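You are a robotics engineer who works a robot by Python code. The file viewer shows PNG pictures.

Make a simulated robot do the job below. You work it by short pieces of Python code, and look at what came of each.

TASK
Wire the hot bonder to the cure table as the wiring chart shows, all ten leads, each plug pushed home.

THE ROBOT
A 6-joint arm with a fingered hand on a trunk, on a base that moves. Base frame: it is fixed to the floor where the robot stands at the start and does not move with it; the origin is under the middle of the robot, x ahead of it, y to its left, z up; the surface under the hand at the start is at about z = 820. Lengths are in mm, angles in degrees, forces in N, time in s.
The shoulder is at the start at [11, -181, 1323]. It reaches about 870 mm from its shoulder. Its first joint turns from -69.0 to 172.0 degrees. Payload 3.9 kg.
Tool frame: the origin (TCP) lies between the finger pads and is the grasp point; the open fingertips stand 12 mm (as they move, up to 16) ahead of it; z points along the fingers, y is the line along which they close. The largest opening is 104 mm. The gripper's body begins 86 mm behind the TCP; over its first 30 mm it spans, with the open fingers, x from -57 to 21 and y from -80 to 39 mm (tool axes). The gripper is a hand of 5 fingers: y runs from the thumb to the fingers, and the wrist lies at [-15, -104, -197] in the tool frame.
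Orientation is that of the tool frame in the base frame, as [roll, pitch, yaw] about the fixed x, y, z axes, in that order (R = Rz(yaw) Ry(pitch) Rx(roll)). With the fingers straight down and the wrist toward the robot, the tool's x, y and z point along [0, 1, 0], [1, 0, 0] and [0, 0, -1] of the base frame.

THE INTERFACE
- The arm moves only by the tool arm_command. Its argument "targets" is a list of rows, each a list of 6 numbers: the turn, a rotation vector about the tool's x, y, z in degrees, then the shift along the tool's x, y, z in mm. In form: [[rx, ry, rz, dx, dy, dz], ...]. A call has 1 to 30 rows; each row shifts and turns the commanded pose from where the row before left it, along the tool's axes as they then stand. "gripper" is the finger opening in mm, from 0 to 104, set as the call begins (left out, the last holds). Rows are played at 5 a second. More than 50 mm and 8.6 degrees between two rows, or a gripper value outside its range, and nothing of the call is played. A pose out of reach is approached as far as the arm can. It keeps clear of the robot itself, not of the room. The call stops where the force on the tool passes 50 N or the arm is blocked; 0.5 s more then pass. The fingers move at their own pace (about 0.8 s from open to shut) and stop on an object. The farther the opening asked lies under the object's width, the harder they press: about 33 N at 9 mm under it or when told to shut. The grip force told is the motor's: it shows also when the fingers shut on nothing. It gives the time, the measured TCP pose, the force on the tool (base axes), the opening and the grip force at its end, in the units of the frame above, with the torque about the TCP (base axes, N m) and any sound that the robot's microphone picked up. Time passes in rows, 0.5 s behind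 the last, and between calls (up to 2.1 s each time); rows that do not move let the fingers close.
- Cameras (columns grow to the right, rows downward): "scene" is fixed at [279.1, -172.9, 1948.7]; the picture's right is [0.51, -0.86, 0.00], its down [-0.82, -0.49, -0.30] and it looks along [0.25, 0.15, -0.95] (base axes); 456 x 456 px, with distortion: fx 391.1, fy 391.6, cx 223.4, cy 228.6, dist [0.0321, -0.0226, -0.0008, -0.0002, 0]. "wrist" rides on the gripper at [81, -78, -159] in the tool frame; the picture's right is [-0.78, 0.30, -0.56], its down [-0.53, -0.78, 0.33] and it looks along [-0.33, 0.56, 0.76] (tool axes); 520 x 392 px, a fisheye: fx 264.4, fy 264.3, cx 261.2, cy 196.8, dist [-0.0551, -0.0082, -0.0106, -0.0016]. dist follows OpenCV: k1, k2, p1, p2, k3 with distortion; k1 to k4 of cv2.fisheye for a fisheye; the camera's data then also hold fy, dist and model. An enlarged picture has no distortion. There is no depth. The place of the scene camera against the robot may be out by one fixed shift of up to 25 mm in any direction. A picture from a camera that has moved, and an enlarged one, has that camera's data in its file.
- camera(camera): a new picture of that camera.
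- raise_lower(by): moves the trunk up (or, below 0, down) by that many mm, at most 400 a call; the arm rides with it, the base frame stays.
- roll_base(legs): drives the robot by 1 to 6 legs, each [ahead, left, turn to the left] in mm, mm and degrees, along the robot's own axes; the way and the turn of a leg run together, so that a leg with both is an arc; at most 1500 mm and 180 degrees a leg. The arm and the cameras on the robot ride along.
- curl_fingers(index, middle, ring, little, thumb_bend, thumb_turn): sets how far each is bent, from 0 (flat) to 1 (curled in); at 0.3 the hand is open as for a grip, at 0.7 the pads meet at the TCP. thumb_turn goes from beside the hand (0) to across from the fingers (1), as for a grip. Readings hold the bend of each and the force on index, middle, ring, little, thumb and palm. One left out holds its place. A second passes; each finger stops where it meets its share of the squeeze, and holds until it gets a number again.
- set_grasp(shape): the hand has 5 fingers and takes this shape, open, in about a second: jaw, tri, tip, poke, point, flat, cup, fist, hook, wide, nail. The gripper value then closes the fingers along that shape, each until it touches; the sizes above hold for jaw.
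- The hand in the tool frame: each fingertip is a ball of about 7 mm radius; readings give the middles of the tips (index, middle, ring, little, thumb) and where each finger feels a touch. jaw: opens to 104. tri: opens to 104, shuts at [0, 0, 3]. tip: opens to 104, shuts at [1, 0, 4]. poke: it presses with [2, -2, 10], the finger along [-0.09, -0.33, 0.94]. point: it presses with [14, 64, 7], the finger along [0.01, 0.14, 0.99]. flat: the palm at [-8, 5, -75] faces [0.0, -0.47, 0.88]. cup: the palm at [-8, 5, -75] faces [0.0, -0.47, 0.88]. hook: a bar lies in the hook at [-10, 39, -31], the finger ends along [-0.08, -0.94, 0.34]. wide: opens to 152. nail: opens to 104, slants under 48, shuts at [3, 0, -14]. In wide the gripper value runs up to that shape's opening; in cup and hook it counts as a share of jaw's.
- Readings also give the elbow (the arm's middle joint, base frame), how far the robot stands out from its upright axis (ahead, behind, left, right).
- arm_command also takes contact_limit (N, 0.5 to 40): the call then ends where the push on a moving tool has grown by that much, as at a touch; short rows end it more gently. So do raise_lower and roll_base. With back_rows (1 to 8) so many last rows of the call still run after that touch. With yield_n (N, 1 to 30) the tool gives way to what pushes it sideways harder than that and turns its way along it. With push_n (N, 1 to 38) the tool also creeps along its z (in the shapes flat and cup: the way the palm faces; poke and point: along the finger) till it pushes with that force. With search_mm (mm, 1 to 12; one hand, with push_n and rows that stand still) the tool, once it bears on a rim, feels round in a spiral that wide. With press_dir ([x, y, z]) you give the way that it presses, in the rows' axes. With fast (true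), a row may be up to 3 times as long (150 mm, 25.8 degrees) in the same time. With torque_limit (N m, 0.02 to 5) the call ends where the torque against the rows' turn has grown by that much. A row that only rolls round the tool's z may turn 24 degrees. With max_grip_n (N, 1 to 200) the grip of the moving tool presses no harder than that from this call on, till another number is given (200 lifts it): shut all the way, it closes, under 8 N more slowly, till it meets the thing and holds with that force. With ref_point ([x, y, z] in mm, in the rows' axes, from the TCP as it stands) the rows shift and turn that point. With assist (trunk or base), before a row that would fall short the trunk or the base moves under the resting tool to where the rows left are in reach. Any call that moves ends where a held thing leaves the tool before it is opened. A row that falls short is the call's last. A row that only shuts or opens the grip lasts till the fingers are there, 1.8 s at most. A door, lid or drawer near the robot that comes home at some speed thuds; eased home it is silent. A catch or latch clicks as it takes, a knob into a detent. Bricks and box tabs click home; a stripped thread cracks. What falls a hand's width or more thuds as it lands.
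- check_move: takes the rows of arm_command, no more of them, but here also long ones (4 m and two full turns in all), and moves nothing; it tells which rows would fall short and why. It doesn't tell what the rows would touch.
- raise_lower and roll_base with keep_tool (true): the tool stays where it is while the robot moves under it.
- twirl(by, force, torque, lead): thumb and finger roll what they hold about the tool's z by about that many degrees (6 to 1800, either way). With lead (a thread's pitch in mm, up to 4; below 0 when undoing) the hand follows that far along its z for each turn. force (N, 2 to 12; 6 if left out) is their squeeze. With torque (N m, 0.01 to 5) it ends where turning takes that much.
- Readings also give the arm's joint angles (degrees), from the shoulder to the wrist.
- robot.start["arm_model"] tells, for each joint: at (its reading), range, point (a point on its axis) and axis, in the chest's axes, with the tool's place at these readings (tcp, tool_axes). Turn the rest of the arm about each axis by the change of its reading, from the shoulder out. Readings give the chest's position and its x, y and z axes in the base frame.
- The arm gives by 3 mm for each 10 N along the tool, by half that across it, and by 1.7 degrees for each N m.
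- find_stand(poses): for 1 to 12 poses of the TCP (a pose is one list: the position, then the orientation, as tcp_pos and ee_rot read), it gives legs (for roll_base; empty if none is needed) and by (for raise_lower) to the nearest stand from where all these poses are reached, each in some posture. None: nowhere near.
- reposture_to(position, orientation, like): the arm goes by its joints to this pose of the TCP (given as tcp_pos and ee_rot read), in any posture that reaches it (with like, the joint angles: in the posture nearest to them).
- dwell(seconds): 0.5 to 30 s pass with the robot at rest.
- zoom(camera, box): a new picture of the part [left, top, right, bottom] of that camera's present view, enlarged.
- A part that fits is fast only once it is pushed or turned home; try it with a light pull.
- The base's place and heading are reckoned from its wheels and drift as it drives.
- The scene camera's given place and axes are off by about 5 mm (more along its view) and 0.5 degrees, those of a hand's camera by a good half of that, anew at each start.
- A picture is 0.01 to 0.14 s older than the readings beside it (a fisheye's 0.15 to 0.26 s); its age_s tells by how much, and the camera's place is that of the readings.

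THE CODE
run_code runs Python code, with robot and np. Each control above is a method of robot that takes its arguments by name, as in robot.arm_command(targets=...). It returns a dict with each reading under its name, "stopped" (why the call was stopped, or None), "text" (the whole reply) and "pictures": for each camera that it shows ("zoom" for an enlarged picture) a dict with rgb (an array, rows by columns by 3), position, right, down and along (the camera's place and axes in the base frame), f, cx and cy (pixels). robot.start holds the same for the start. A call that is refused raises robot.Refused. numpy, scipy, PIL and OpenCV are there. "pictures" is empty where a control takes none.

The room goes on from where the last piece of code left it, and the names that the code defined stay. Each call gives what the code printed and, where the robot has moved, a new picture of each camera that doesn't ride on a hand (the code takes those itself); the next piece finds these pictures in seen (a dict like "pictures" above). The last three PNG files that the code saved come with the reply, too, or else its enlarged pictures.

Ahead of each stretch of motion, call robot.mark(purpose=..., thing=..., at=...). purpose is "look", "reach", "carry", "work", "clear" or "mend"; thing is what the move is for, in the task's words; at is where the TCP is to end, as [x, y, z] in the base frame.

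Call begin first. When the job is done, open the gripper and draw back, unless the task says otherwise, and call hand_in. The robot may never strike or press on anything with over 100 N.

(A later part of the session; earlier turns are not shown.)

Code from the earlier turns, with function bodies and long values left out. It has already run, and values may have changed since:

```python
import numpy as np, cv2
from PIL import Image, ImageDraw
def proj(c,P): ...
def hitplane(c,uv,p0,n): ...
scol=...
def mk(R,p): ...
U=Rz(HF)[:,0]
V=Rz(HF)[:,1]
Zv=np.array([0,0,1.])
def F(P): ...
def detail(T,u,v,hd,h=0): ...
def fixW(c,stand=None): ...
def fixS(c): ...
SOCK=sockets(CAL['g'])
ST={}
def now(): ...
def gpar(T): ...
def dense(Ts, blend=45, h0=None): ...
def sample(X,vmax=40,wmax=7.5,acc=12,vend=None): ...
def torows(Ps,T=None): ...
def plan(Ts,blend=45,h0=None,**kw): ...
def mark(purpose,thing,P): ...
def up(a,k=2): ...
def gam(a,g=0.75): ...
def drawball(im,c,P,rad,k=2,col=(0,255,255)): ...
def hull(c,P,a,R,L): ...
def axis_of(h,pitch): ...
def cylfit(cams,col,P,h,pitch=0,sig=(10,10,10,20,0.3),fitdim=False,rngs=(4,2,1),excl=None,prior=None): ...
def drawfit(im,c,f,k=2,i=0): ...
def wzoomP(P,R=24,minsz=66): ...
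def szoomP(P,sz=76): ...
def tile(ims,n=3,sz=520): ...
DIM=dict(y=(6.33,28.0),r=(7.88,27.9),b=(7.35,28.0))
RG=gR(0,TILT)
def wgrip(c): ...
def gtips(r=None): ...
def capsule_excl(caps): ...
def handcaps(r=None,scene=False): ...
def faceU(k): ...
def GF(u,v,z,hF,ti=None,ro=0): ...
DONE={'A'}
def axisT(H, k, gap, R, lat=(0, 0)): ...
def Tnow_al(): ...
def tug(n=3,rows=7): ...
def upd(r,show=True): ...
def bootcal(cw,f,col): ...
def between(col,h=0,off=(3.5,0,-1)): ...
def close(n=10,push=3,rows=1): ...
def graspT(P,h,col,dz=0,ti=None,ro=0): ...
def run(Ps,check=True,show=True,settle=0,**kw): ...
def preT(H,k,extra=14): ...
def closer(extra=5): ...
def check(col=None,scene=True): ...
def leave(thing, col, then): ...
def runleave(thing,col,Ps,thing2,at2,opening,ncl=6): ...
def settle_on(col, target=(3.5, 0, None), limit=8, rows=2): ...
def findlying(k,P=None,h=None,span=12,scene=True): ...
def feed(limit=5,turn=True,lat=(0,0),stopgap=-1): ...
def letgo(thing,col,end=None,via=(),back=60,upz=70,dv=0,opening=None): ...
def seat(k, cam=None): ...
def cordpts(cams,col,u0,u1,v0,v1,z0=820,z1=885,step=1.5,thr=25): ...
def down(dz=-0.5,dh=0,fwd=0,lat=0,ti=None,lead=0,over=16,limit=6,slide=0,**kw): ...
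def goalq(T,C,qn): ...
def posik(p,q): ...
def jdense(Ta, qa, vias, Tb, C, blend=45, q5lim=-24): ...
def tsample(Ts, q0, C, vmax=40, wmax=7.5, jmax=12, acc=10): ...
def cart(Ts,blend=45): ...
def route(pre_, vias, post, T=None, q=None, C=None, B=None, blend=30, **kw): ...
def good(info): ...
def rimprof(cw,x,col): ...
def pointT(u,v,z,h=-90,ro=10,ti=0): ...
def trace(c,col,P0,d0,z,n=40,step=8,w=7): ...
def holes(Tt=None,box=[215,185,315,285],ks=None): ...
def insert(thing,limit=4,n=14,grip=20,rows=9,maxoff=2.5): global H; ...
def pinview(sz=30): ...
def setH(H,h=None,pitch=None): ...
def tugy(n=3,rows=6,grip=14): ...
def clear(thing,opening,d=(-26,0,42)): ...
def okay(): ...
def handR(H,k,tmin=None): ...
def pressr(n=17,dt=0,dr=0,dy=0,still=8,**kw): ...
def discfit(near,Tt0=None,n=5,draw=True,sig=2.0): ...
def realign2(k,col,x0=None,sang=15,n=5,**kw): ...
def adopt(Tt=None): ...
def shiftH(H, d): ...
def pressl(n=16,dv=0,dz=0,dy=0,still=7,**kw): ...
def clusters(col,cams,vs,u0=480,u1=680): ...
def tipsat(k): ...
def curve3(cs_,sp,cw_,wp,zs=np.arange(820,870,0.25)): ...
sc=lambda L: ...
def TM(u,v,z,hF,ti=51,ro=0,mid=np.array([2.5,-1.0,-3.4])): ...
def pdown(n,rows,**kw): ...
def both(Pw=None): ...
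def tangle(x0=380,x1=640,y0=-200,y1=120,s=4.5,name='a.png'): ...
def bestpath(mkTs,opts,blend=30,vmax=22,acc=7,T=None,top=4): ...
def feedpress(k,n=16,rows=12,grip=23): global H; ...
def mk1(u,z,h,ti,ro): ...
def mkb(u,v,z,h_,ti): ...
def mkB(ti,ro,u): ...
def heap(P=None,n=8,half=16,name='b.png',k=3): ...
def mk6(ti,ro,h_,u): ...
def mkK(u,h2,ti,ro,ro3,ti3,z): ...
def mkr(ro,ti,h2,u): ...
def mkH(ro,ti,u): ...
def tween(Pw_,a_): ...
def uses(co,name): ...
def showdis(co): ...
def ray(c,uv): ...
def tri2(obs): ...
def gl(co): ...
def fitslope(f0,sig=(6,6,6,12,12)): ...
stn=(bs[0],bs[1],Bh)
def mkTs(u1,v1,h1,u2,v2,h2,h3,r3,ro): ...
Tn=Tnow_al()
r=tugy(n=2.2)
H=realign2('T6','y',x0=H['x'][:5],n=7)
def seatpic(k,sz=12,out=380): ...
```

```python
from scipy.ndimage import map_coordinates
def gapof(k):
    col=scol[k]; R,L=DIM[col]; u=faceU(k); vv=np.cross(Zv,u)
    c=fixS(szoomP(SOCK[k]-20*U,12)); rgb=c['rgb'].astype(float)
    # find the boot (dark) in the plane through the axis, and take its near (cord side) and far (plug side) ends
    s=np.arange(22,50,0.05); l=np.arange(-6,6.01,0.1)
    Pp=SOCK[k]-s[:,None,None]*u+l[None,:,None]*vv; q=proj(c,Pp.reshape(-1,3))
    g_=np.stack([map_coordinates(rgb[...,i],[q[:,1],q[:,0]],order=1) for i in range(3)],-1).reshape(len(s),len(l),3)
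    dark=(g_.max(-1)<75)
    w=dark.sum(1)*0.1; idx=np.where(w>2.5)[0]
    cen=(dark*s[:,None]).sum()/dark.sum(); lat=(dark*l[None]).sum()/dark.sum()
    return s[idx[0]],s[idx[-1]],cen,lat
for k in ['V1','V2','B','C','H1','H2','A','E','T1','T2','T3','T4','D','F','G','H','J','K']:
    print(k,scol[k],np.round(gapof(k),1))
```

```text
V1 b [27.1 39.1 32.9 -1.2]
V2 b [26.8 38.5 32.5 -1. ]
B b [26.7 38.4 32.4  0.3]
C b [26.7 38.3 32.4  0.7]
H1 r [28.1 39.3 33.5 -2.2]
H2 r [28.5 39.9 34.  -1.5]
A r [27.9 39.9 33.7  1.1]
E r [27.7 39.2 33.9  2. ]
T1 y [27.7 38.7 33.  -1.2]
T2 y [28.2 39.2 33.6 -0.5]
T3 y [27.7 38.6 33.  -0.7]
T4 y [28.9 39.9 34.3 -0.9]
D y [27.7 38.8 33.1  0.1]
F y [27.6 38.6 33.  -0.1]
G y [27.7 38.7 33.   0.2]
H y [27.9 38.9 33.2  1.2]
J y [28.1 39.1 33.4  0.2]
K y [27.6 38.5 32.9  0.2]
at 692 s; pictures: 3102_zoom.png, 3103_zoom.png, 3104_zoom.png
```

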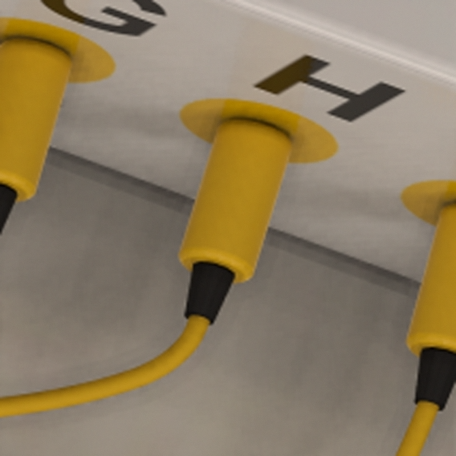

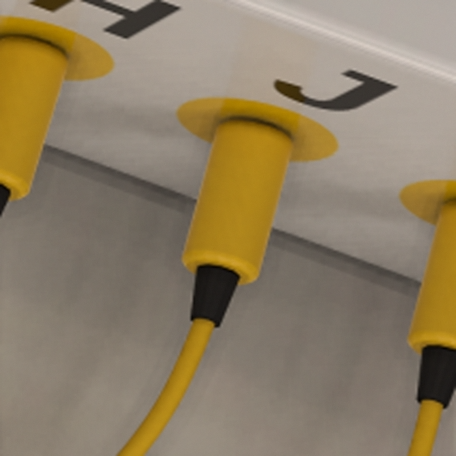

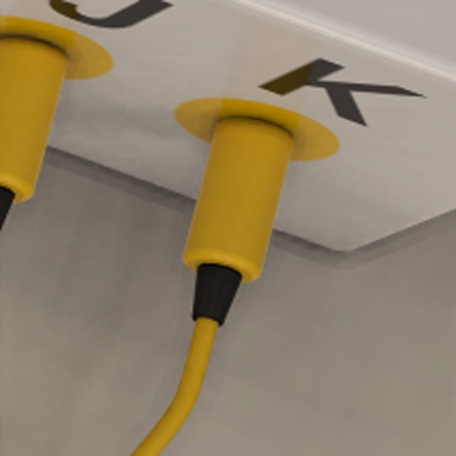

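```python
DONE.add('T6'); adopt(ST['al'][2])
T=now(); Tr=GF(655,-162,915,4,46,-14)
Ps,info=plan([mk(T[:3,:3],T[:3,3]-10*U+20*Zv),Tr],blend=15,vmax=28,acc=9); assert good(info),info
mark('clear','plug in socket T6',Tr[:3,3])
r=run([T,T]+list(Ps),gripper=23,settle=1)
Tt=discfit(SOCK['T5'],n=7,sig=3); adopt(Tt)
for k in ['T3','T4','T5','T6']: print(k,np.round(gapof(k),1))
c=wzoomP(SOCK['T4']-14*U,R=60,minsz=80); up(gam(c['rgb']),2).save('a.png')
tile([seatpic(k,out=460) for k in ['T3','T4','T5','T6']],4,460).save('b.png')
```

```text
sim n=6 err 0.0 dq 10 col 181 tb 133 bx 50 |q5| 29 jm [50, 76, 56, 69, 73, 41] end [-16, 69, 88, 90, -29, -101]
t=694.7 stop=None tcpF=[655.2, -162.2, 914.7] g=[4, 46, -14] f=[0.1, -0.2, 0.4] w=23.5 gf=0.0 ff=[0.0, 0.1] 
discfit [('T5', 50), ('T6', 58), ('T4', 21), ('T3', 24), ('T2', 45), ('A', 54), ('T1', 47)] inl 289 299 x [-2.83, 1.73, 1.18, 0.55, 0.29, -0.22] tcp shift [0.9, -0.04, -2.13]
T3 [27.7 38.6 33.  -0.7]
T4 [28.9 39.9 34.2 -0.9]
T5 [22.1 41.7 31.7 -0.3]
T6 [27.3 50.  34.3  0.5]
at 695 s; pictures: scene, a.png, b.png
```

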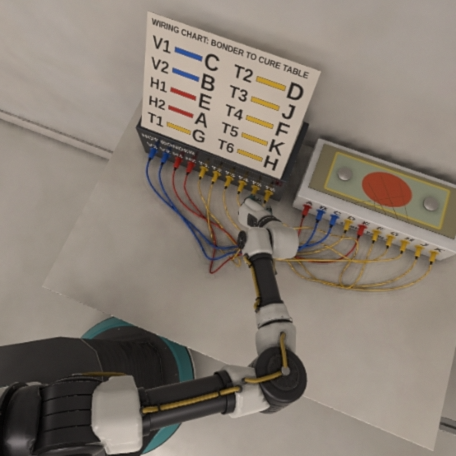

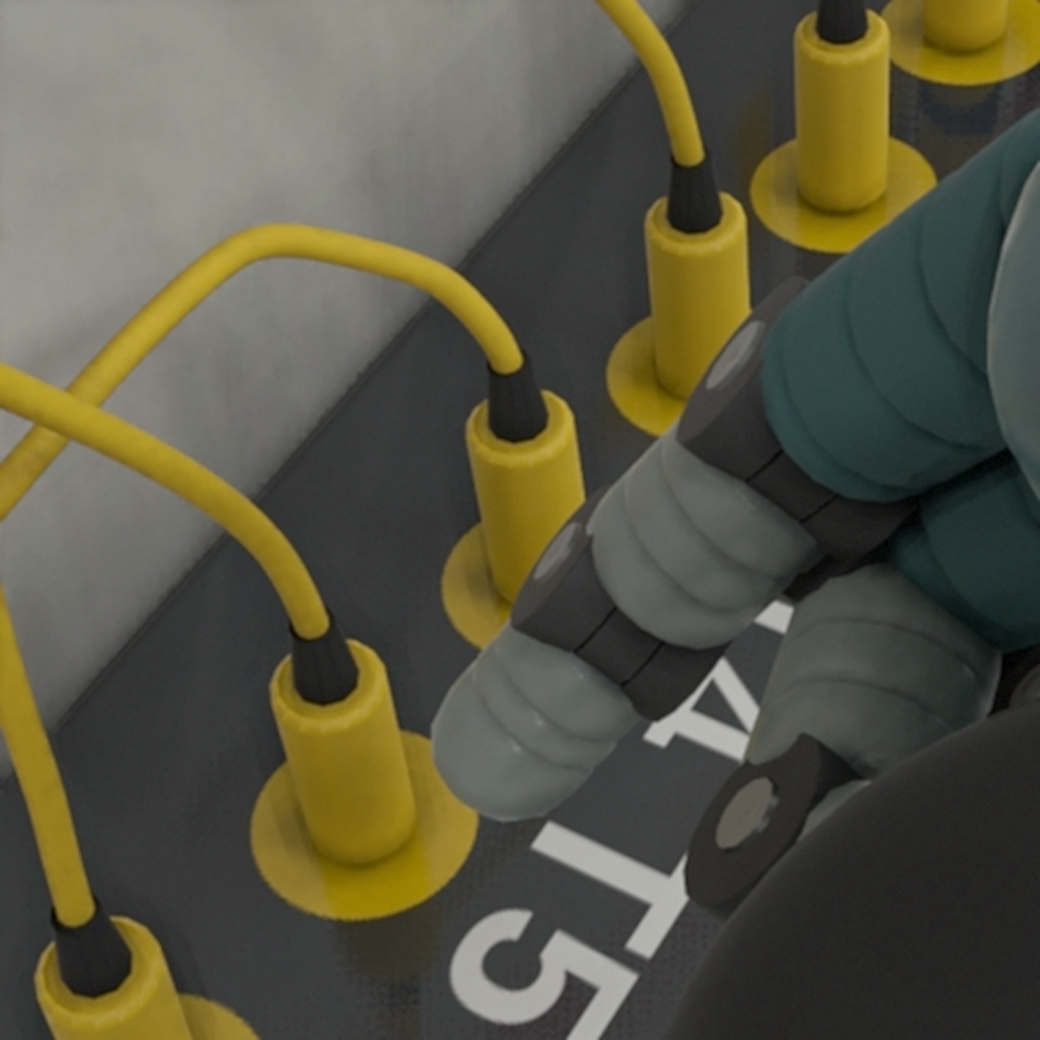

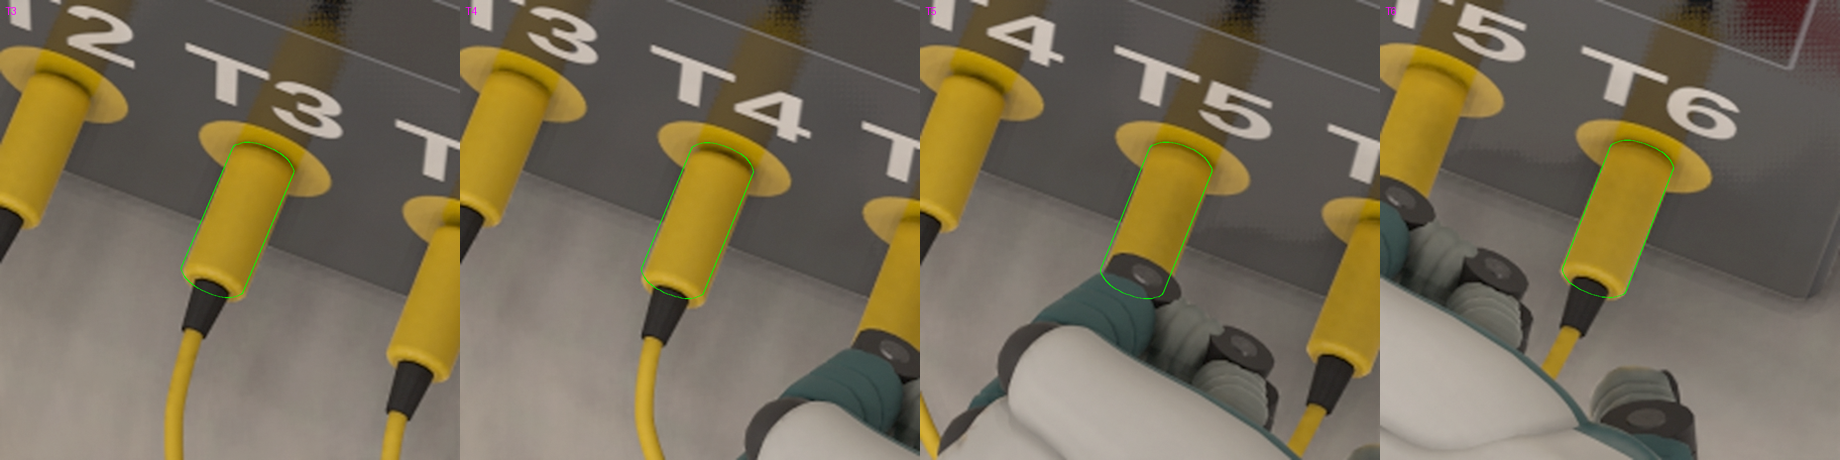

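```python
from scipy.ndimage import label
def bootc(c,k,thr):
    u=faceU(k); rgb=c['rgb'].astype(float); q=proj(c,(SOCK[k]-34*u)[None])[0]
    yel=(rgb[...,0]-rgb[...,2])>45
    dark=(rgb.max(-1)<thr)&~yel; lb,n=label(dark); i=lb[int(round(q[1])),int(round(q[0]))]
    ys,xs=np.nonzero(lb==i); return np.array([xs.mean(),ys.mean()]),len(xs)
for k in ['T2','T3','T4','T6']:
    cwk=fixW(wzoomP(SOCK[k]-28*U,R=22,minsz=50)); csk=fixS(szoomP(SOCK[k]-20*U,12))
    u=faceU(k); h0=np.degrees(np.arctan2(u[1],u[0]))
    ex_=lambda c_,uv,k=k,u=u:np.linalg.norm(hitplane(c_,uv,SOCK[k],u)-SOCK[k])<15.0
    Gm=now()@mk(RG.T,np.zeros(3))
    f_=cylfit([cwk,csk],'y',SOCK[k]-14*u,h0,sig=(3,3,3,3,3),rngs=(2,1),excl=ex_)
    a_=axis_of(f_['h'],f_['pitch']); rear=f_['P']-14*a_; fr=f_['P']+14*a_
    print(k,'rear',(F(rear)-F(SOCK[k])).round(1),'front',(F(fr)-F(SOCK[k])).round(1),'yaw %.1f pitch %.1f'%(f_['h']-h0,f_['pitch']),f_['n'],f_['ne'])
    if k=='T4':
        i1=up(gam(cwk['rgb']),2); drawfit(i1,cwk,f_,2); i2=up(gam(csk['rgb']),2)
        tile([i1,i2],2,900).save('a.png')
import glob,os
fs=sorted(glob.glob('*zoom*.png'),key=os.path.getmtime); print(len(fs),fs[:3],fs[-3:])
```

```text
T2 rear [-27.3  -0.8   1.3] front [ 0.7 -0.5  1.5] yaw 0.3 pitch 0.3 103 116
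T3 rear [-27.2  -0.9   1.5] front [ 0.8 -0.4  1.4] yaw 0.6 pitch -0.1 109 123
T4 rear [-28.5  -1.    0.9] front [-0.5 -0.4  1.2] yaw 0.8 pitch 0.5 110 130
T6 rear [-28.2   0.    2. ] front [-0.2 -0.1  1.4] yaw -0.4 pitch -1.1 97 108
0 [] []
at 695 s; pictures: a.png
```

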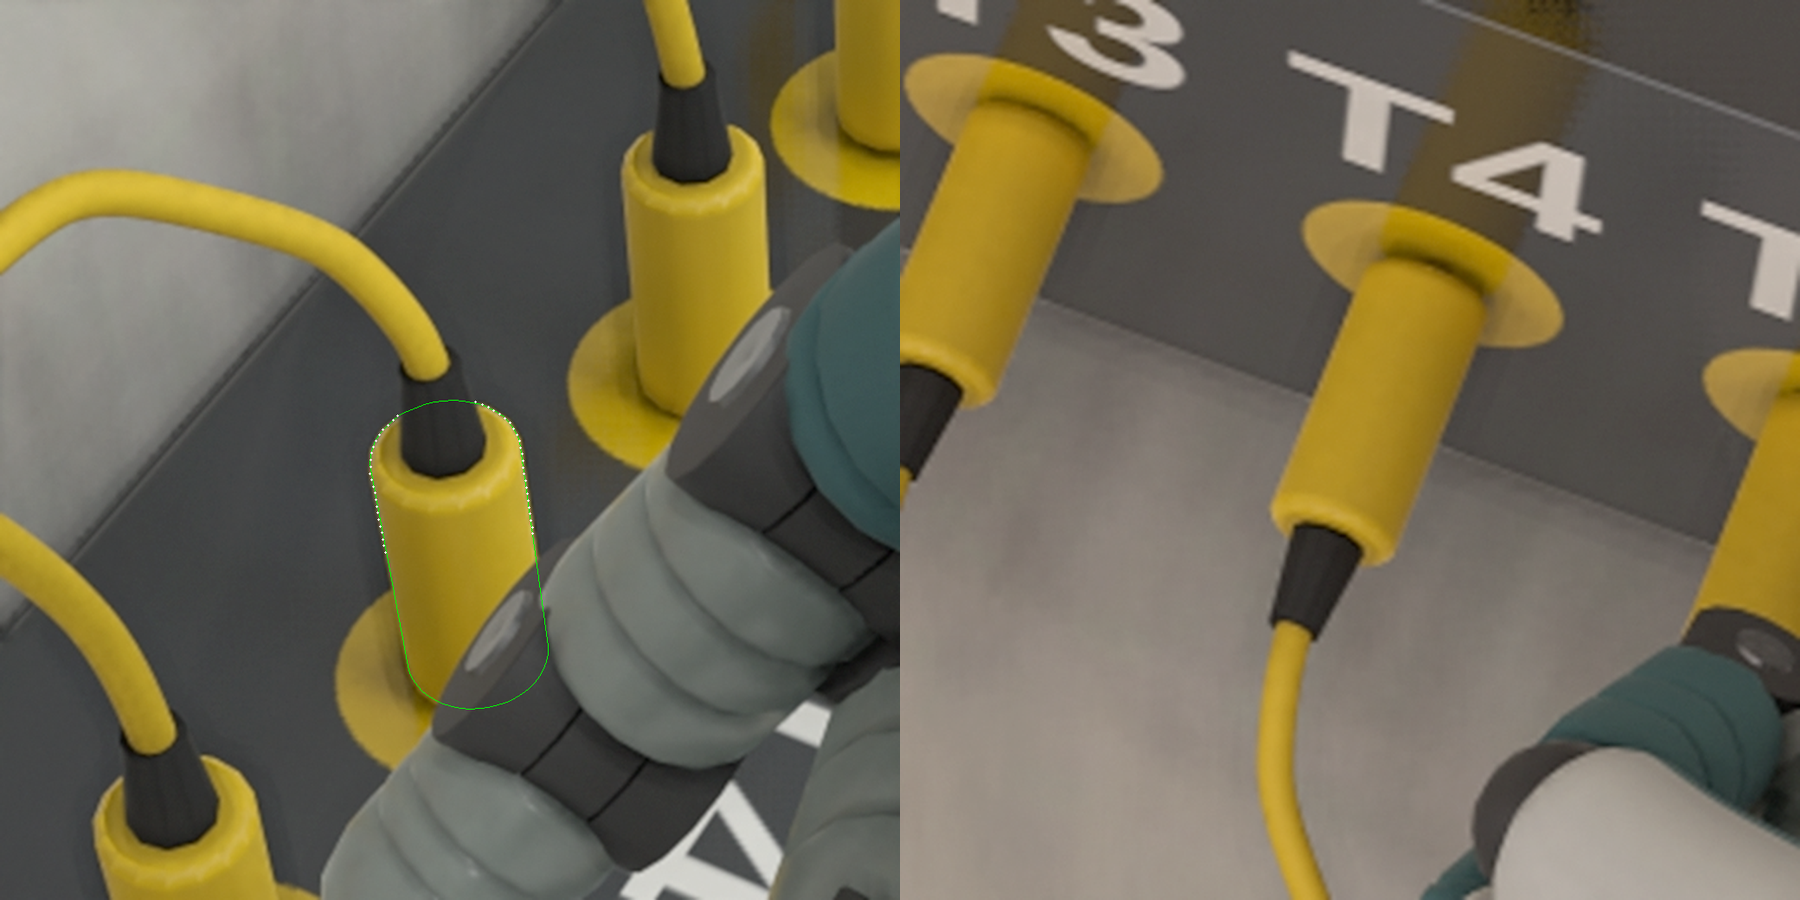

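```python
ST['roll']=-6
Ht=dict(H); Ht.update(P=np.array([5.5,-1.0,-4.0]),h=0.0,pitch=0.0,a=np.array([1.,0,0]),front=np.array([19.5,-1.0,-4.0]),grip=17.5,x=np.array([5.5,-1,-4,0,0.]))
Tg=axisT(Ht,'T4',1.4,handR(Ht,'T4'),(0,0)); print(F(Tg[:3,3]),gpar(Tg),detail(Tg,*stn))
Th=mk(Tg[:3,:3],Tg[:3,3]+21*Zv-3*U)
Ps,info=plan([mk(Tg[:3,:3],Tg[:3,3]+36*Zv-14*U-8*V),Th],blend=15,vmax=22,acc=7); assert good(info),info
mark('reach','plug in socket T4',Tg[:3,3])
r=run(Ps,settle=1)
Tt=discfit(SOCK['T4'],n=7,sig=3); adopt(Tt)
def plugG(k,gap=1.4,box=None):
    c=wzoomP(SOCK[k]-20*U,R=28,minsz=70); w=wgrip(c); Gm=now()@mk(RG.T,np.zeros(3)); iG=np.linalg.inv(Gm); u=faceU(k)
    Pg=(iG@np.r_[SOCK[k]-(14+gap)*u,1])[:3]; ag=iG[:3,:3]@u; Sg=(iG@np.r_[SOCK[k],1])[:3]
    e1=capsule_excl(handcaps()); ex_=lambda c_,uv:e1(c_,uv)|(np.linalg.norm(hitplane(c_,uv,Sg,ag)-Sg,axis=-1)<15.0)
    g=cylfit([w],'y',Pg,np.degrees(np.arctan2(ag[1],ag[0])),np.degrees(np.arcsin(ag[2])),sig=(0.7,2,2,0.7,0.7),rngs=(3,1.5,1),excl=ex_)
    gt=gtips(); print('expected',Pg.round(1),'fit',g['P'].round(1),'h %.1f pitch %.1f'%(g['h'],g['pitch']),g['n'],g['ne'],'tips',gt[[0,4]].round(1).tolist())
    im=up(gam(c['rgb']),2); drawfit(im,w,g,2)
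    for t_ in gt[[0,4]]: drawball(im,w,t_,7,2)
    return g,Pg,im
g,Pg,im=plugG('T4'); im.save('a.png')
```

```text
[704.5 -79.6 869.1] [10.2 47.  -6. ] m 20 q [10, 45, 70, 77, -42, -109] col 161 tb 130 bx 44
sim n=8 err 0.0 dq 4 col 167 tb 151 bx 48 |q5| 26 jm [48, 70, 54, 73, 74, 70] end [7, 47, 77, 75, -41, -102]
t=696.7 stop=None tcpF=[700.7, -77.9, 888.9] g=[2, 47, -6] f=[0.7, -0.2, 0.0] w=23.5 gf=0.0 ff=[0.0, 0.0] 
discfit [('T4', 48), ('T3', 31), ('T5', 57), ('T2', 55), ('T6', 57), ('T1', 54), ('H2', 49)] inl 334 351 x [-0.36, -0.54, -2.17, 0.44, 0.13, -0.17] tcp shift [-2.7, 0.51, 0.3]
expected [ 11.7  -0.2 -23.7] fit [ 11.4  -0.5 -26.4] h -1.0 pitch 0.5 46 47 tips [[3.1, 19.1, -2.9], [2.6, -20.3, -1.9]]
at 697 s; pictures: scene, a.png
```

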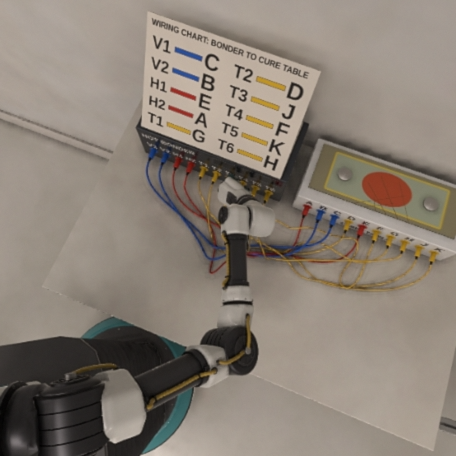

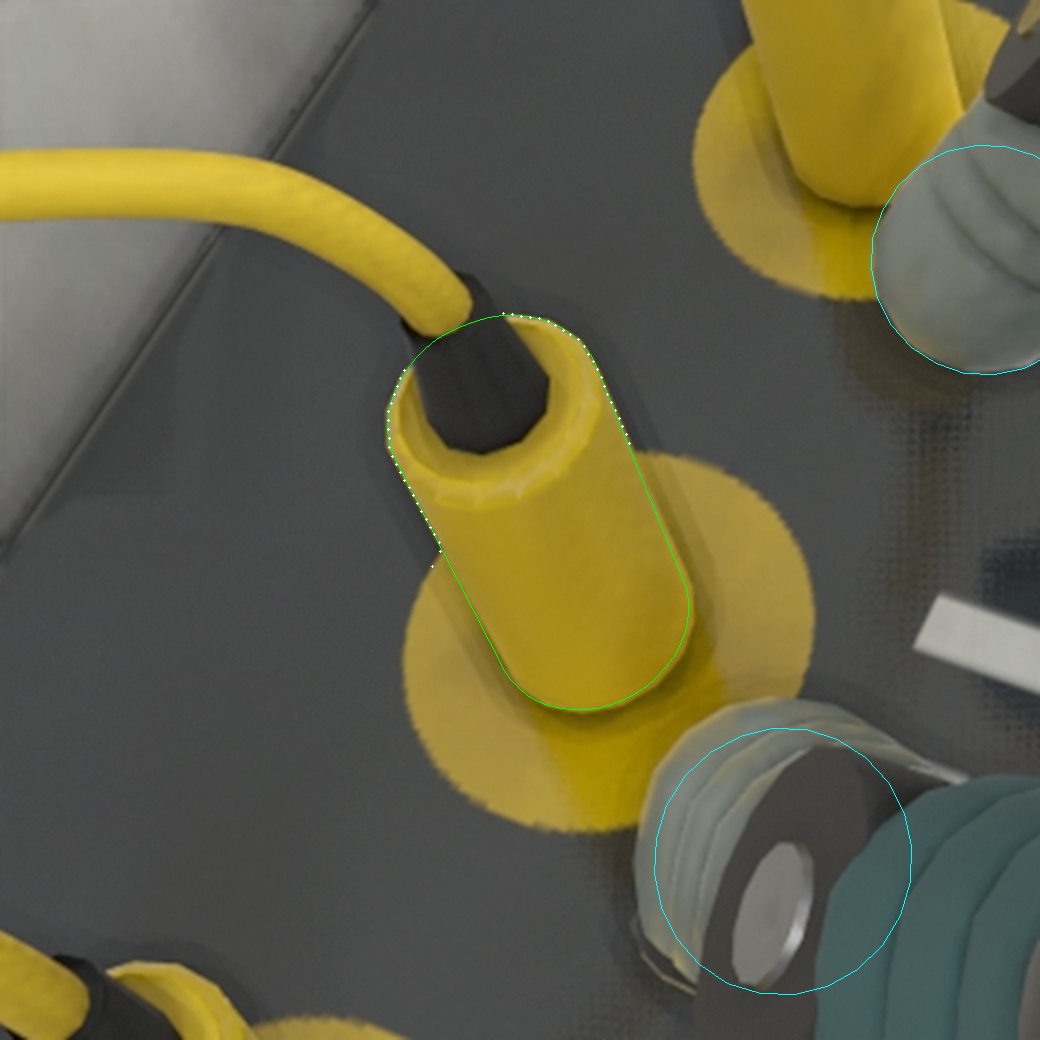

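```python
Gt=Tt@mk(RG.T,np.zeros(3)); print('by the discs',(np.linalg.inv(Gt)@np.r_[SOCK['T4']-15.4*faceU('T4'),1])[:3].round(1))
T=now(); Gm=T@mk(RG.T,np.zeros(3)); dG=g['P']-np.array([5.8,-1.0,-3.6]); dW=Gm[:3,:3]@dG; print(dG.round(1),F(dW))
Ps=sample(dense([T,mk(T[:3,:3],T[:3,3]+dW)]),vmax=9,acc=5)
r=upd(robot.arm_command(targets=torows(Ps,T)+[[0]*6],contact_limit=4,gripper=20))
g,Pg,im=plugG('T4'); im.save('a.png')
```

```text
by the discs [ 11.7  -0.1 -25.9]
[  5.6   0.5 -22.8] [  5.5  -1.8 -22.8]
t=698.1 stop=None tcpF=[705.2, -82.5, 869.3] g=[1, 47, -6] f=[0.8, 0.7, 0.6] w=18.1 gf=0.2 ff=[0.0, 0.0] 
expected [ 4.9  1.8 -3.9] fit [ 4.8 -0.6 -6. ] h -0.9 pitch 0.2 38 38 tips [[2.5, 16.5, -2.6], [2.1, -17.7, -2.1]]
at 698 s; pictures: scene, a.png
```

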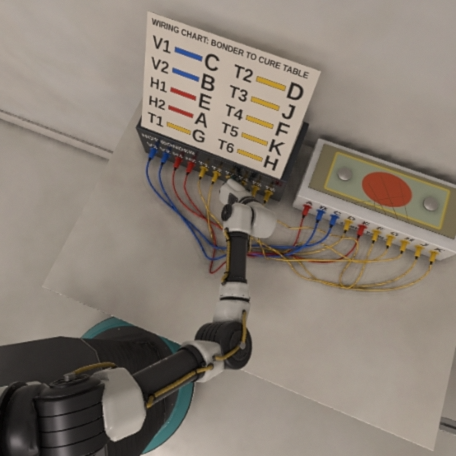

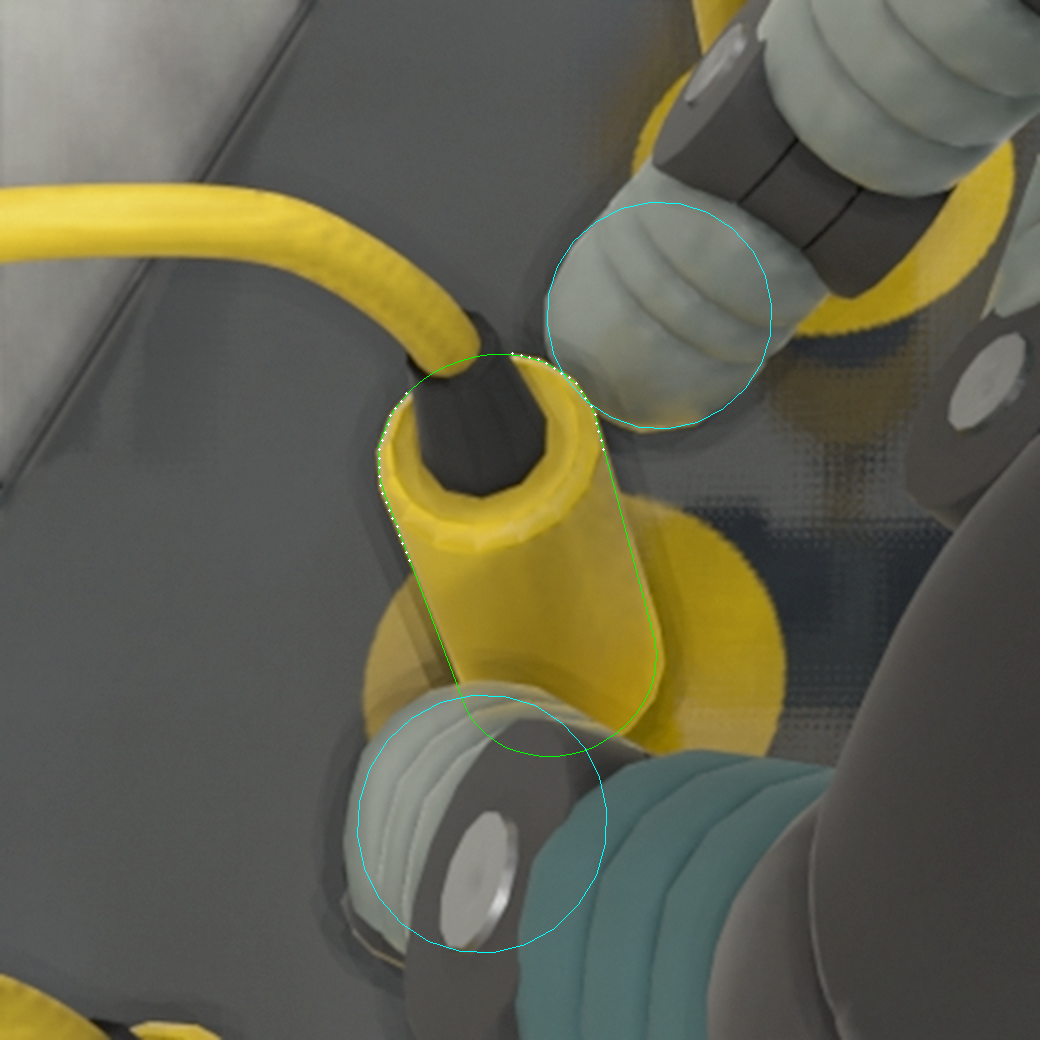

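```python
T=now(); Gm=T@mk(RG.T,np.zeros(3)); dG=g['P']-np.array([6.2,-0.8,-3.2]); dW=Gm[:3,:3]@dG; d=T[:3,:3].T@dW; print(dG.round(1))
r=upd(robot.arm_command(targets=[[0,0,0]+[float(x) for x in d],[0]*6]))
g,Pg,im=plugG('T4'); im.save('a.png')
```

```text
[-1.4  0.2 -2.8]
t=698.7 stop=None tcpF=[702.0, -82.2, 865.3] g=[1, 47, -6] f=[0.2, -0.1, 0.4] w=18.2 gf=0.2 ff=[0.0, 0.1] 
expected [8.  1.  0.1] fit [ 7.5 -0.  -3.5] h -1.1 pitch 0.1 41 42 tips [[2.5, 16.5, -2.6], [2.1, -17.7, -2.1]]
at 699 s; pictures: scene, a.png
```

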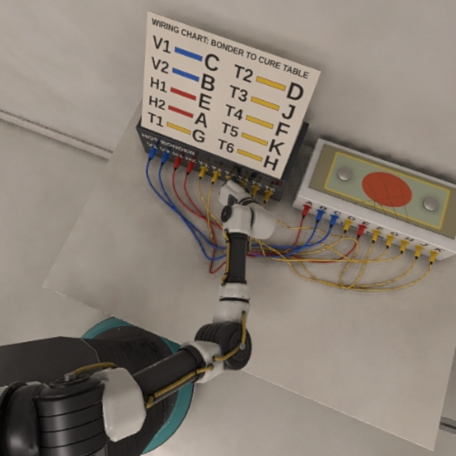

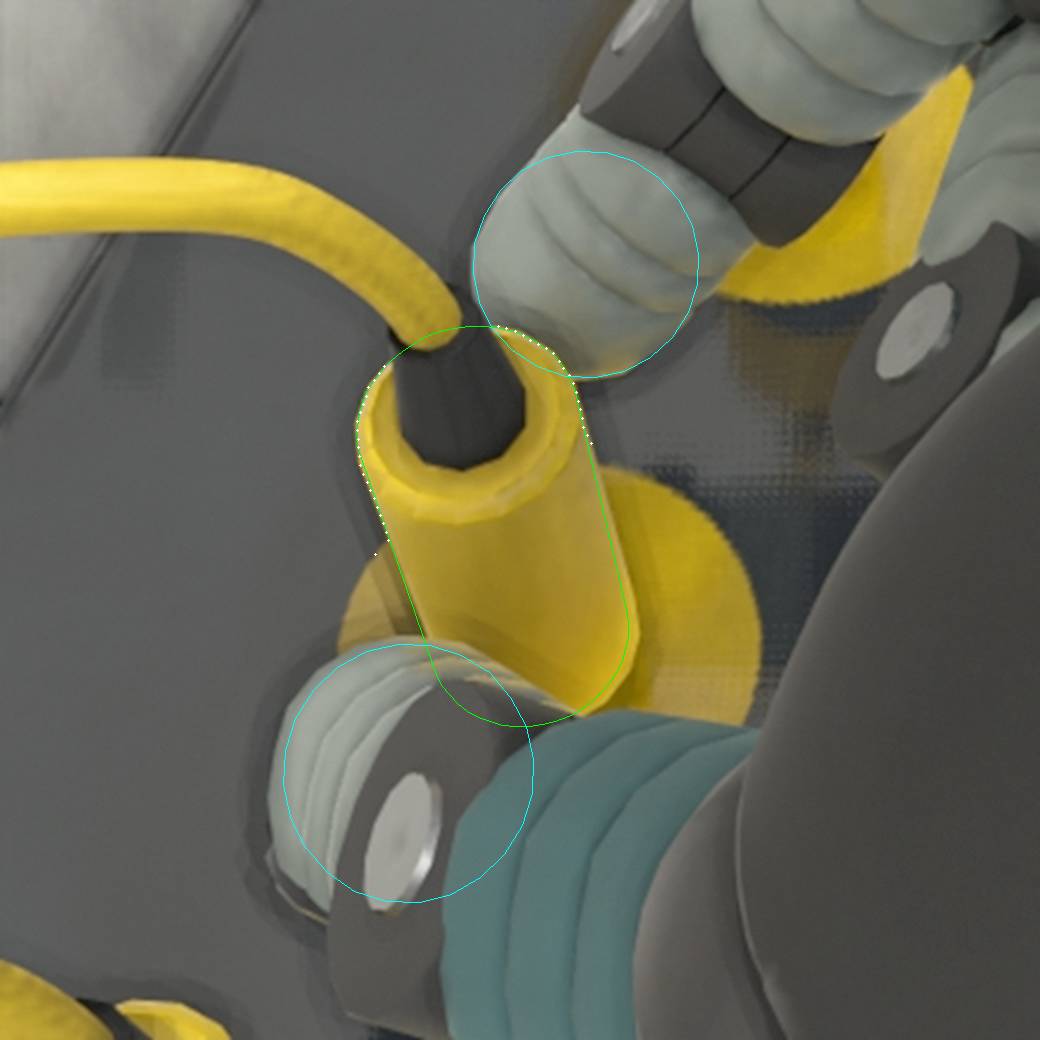

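```python
mark('work','plug in socket T4',Tg[:3,3])
r=close(18,0,2)
H=realign2('T4','y',x0=np.r_[g['P'],g['h'],g['pitch']],n=7)
gt=gtips(); ax=H['a']; d=(gt[0]+gt[4])/2-H['P']; print('off axis',(d-ax*(d@ax)).round(1),gt[[0,4]].round(1))
H['im'][0].save('a.png')
```

```text
t=700.0 stop=None tcpF=[701.3, -81.5, 865.1] g=[1, 47, -6] f=[2.1, -1.0, -0.5] w=6.0 gf=18.7 ff=[16.6, 16.4] [('mean force', [0.6, 0.2, 0.2])]
discfit [('T4', 11), ('T3', 9), ('T5', 56), ('T2', 14), ('T6', 56), ('T1', 29), ('H2', 30)] inl 192 205 x [-0.83, 1.34, 1.71, 0.47, 0.23, -0.17] tcp shift [1.4, 1.27, -0.7]
in hand: P [6.45, -0.97, 0.69] h 1.2+-0.5 pitch 0.5+-0.5 front [20.44, -0.67, 0.81] grip 18.5 mid [2.0, -1.4, -2.1] inl 78/81 (w39 s0 b21 c21) off [0.0, -0.0, -0.0]
T4 shoulder [-2.68, -0.26, 0.05] tip [9.31, 0.32, 0.07] yaw 2.8 pitch 0.1
off axis [ 0.  -0.3 -2.8] [[  1.8   9.2  -3.5]
 [  2.2 -12.   -0.7]]
at 700 s; pictures: scene, a.png
```

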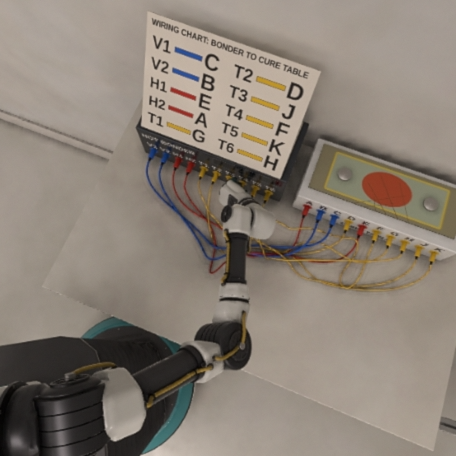

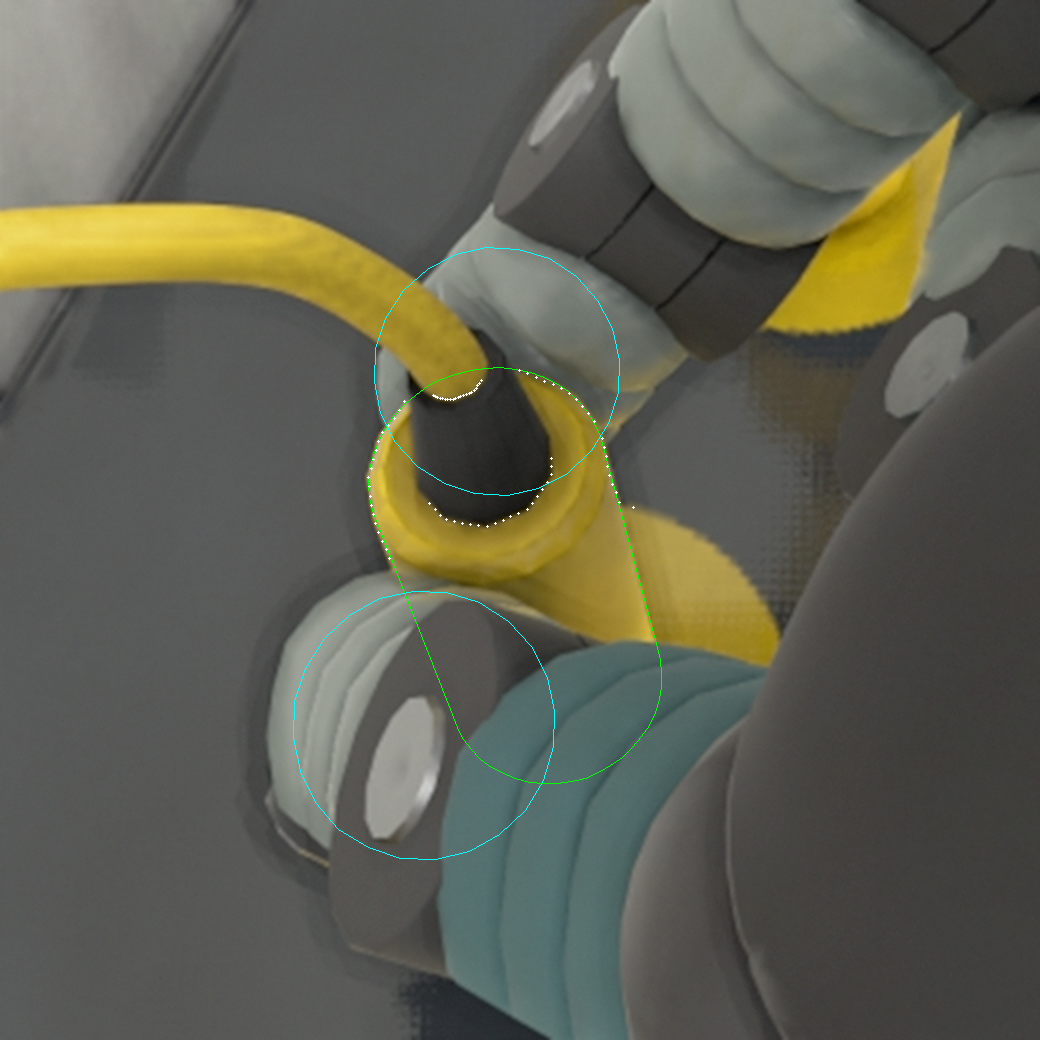

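```python
r=pressl(n=16,dv=0,dz=0.3,dy=0,still=7,max_grip_n=23)
print(r['text'][-60:], r['finger forces'])
H=realign2('T4','y',x0=H['x'][:5],n=7)
gt=gtips(); ax=H['a']; d=(gt[0]+gt[4])/2-H['P']; print('off axis',(d-ax*(d@ax)).round(1),gt[[0,4]].round(1))
tile([H['im'][0],pinview(22)],2,800).save('a.png')
```

```text
t=702.3 stop=None tcpF=[712.4, -82.0, 857.2] g=[2, 46, -6] f=[-6.1, -0.2, -5.2] w=4.4 gf=23.1 ff=[21.4, 18.5] [('mean force', [-10.7, 0.6, -1.3])]
gap by the hand -8.5  pinch off axis -1.7 -7.9
moment [0.0, -0.11, 0.07] [[0.2, 2.8, -3.1], None, None, None, [2.5, -2.8, -2.7]]
64, 0.7874, 0.0048], [0.0062, -0.0013, 1.0]]
stops so far: 1 [21.4, 0.0, 0.0, 0.0, 18.5, 0.0]
discfit [('T3', 8), ('T5', 56), ('T2', 17), ('T6', 56), ('T1', 22), ('H2', 30)] inl 180 189 x [-0.81, 2.04, 1.0, 0.46, 0.15, -0.15] tcp shift [1.27, 0.23, -0.53]
in hand: P [2.12, -0.2, -1.09] h 5.7+-4.9 pitch -3.1+-4.3 front [16.03, 1.18, -1.84] grip 17.0 mid [-1.0, -0.6, -3.3] inl 11/18 (w12 s0 b6 c0) off [0.0, 0.0, 0.0]
T4 shoulder [3.43, 0.8, -9.87] tip [15.3, 2.26, -10.84] yaw 7.0 pitch -4.7
off axis [-0.1 -0.1 -2.3] [[ 0.2  3.1 -3. ]
 [-2.1 -4.3 -3.5]]
at 702 s; pictures: scene, a.png
```

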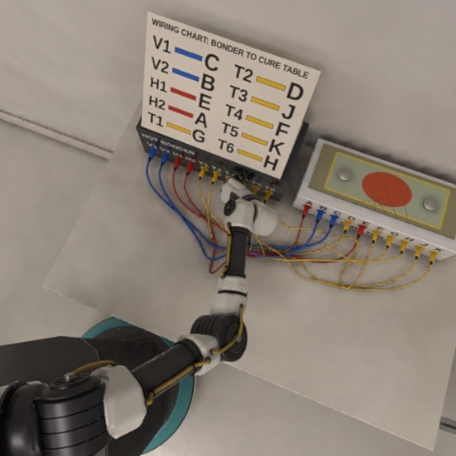

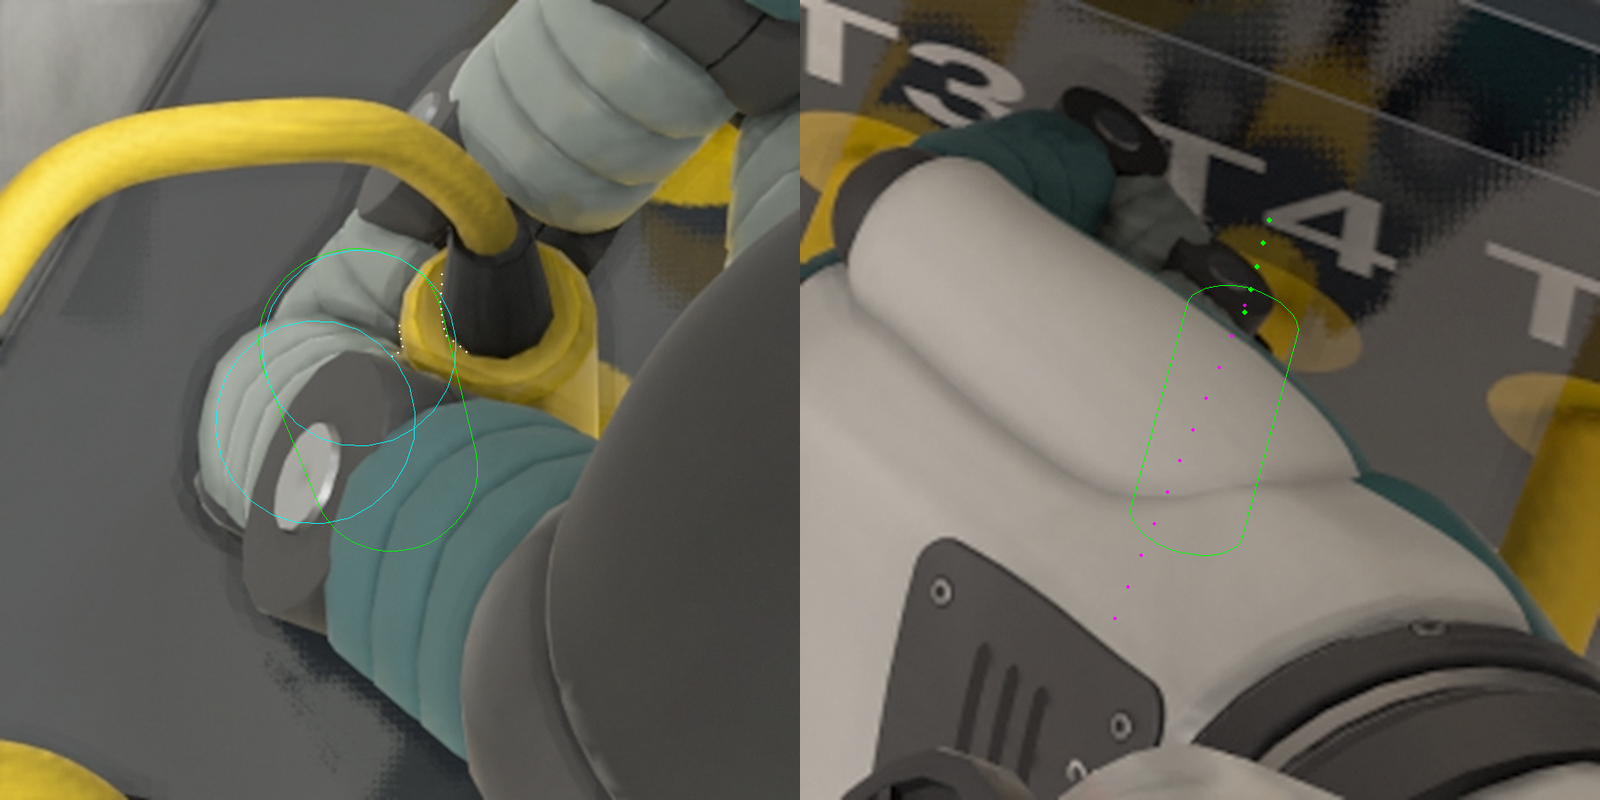

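```python
mark('mend','plug in socket T4',Tg[:3,3])
T=now(); d=T[:3,:3].T@(-9*U)
r=upd(robot.arm_command(targets=[[0]*6]*2+[[0,0,0]+[float(x) for x in d/2]]*2+[[0]*6]*3,gripper=20))
Tt=discfit(SOCK['T4'],n=7,sig=3)
Gt=Tt@mk(RG.T,np.zeros(3)); Pe=(np.linalg.inv(Gt)@np.r_[SOCK['T4']-15*faceU('T4'),1])[:3]; print(Pe)
H=realign2('T4','y',x0=np.r_[Pe,-1,0],n=7)
gt=gtips(); ax=H['a']; d=(gt[0]+gt[4])/2-H['P']; print('off axis',(d-ax*(d@ax)).round(1),gt[[0,4]].round(1))
tile([H['im'][0],up(gam(szoomP(SOCK['T4']+6*U,14)['rgb']),2)],2,900).save('a.png')
```

```text
t=704.9 stop=None tcpF=[706.6, -81.5, 865.6] g=[1, 46, -6] f=[-0.1, -0.3, 1.0] w=21.2 gf=0.1 ff=[0.0, 0.1] [('mean force', [-0.4, -0.1, 0.3])]
discfit [('T4', 29), ('T3', 15), ('T5', 56), ('T2', 18), ('T6', 56), ('T1', 43), ('H2', 31)] inl 228 248 x [0.96, 0.46, 0.4, 0.38, 0.08, -0.14] tcp shift [0.14, 1.45, 0.78]
[ 2.6 -0.1 -0.5]
discfit [('T4', 29), ('T3', 16), ('T5', 56), ('T2', 18), ('T6', 56), ('T1', 43), ('H2', 31)] inl 228 249 x [0.92, 0.42, 0.4, 0.37, 0.09, -0.15] tcp shift [0.13, 1.45, 0.78]
in hand: P [2.23, -0.43, 0.17] h -0.8+-0.4 pitch -1.4+-0.4 front [16.22, -0.62, -0.17] grip 13.6 mid [2.5, -0.7, -2.3] inl 82/89 (w47 s0 b21 c21) off [0.0, -0.0, -0.0]
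T4 shoulder [-1.35, -0.12, 0.25] tip [10.64, 0.03, -0.13] yaw 0.7 pitch -1.8
off axis [-0.1 -0.2 -2.4] [[  3.1  16.8  -3.1]
 [  1.9 -18.1  -1.5]]
at 705 s; pictures: scene, a.png
```

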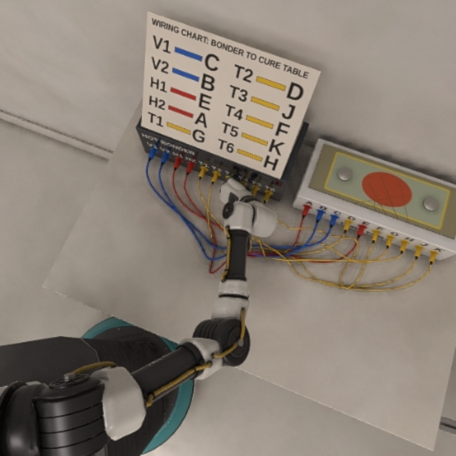

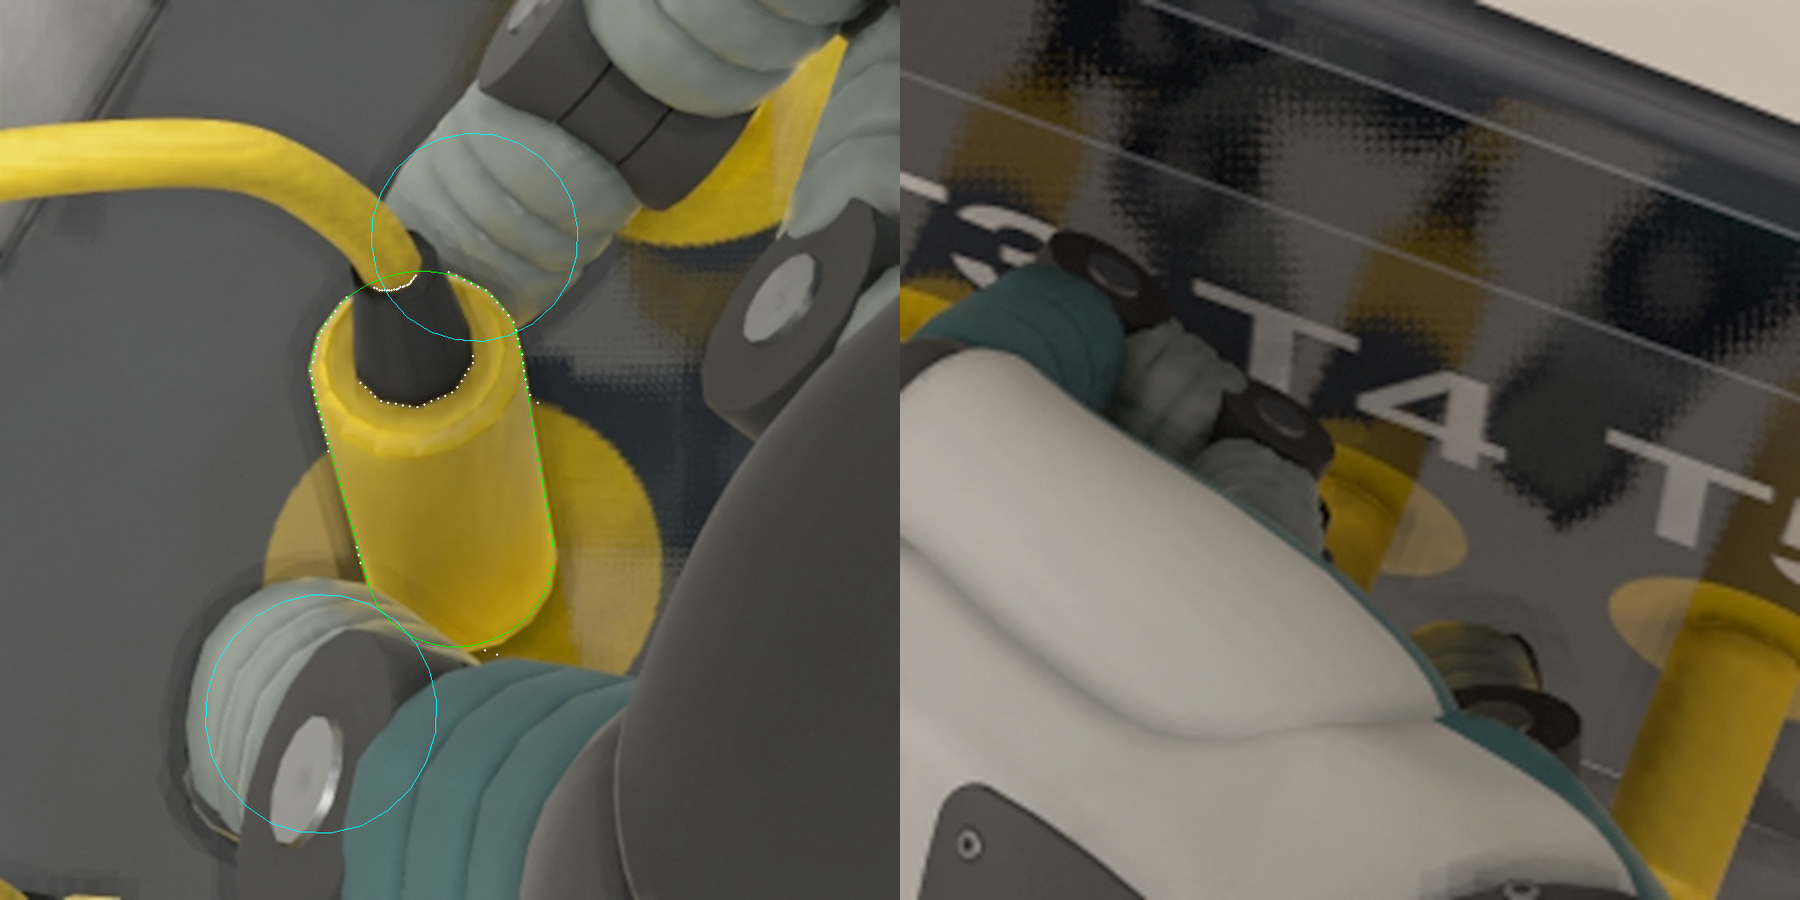

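```python
def seam(k,lat=-2.5):
    col=scol[k]; R,L=DIM[col]; u=faceU(k); vv=np.cross(Zv,u)
    c=fixS(szoomP(SOCK[k],10)); rgb=c['rgb'].astype(float)
    s=np.arange(-4,7,0.1); ls=lat+np.array([-0.6,0,0.6])
    pr_=[]
    for l in ls:
        q=proj(c,SOCK[k]-s[:,None]*u+l*vv+np.sqrt(R*R-l*l)*Zv); pr_.append(map_coordinates(rgb.sum(-1),[q[:,1],q[:,0]],order=1))
    p=np.mean(pr_,0); i=np.argmin(p); return s[i],p[i]/np.median(p),c
ims=[]
for k in ['T1','T2','T4','T5','T6']:
    s_,m_,c=seam(k); print(k,round(s_,1),round(m_,2)); ims.append(up(gam(c['rgb']),1).crop((130,130,330,330)).resize((400,400)))
tile(ims,5,380).save('a.png')
```

```text
T1 0.7 0.47
T2 1.1 0.38
T4 -3.7 0.56
T5 -3.5 0.53
T6 -3.6 0.52
at 705 s; pictures: a.png
```

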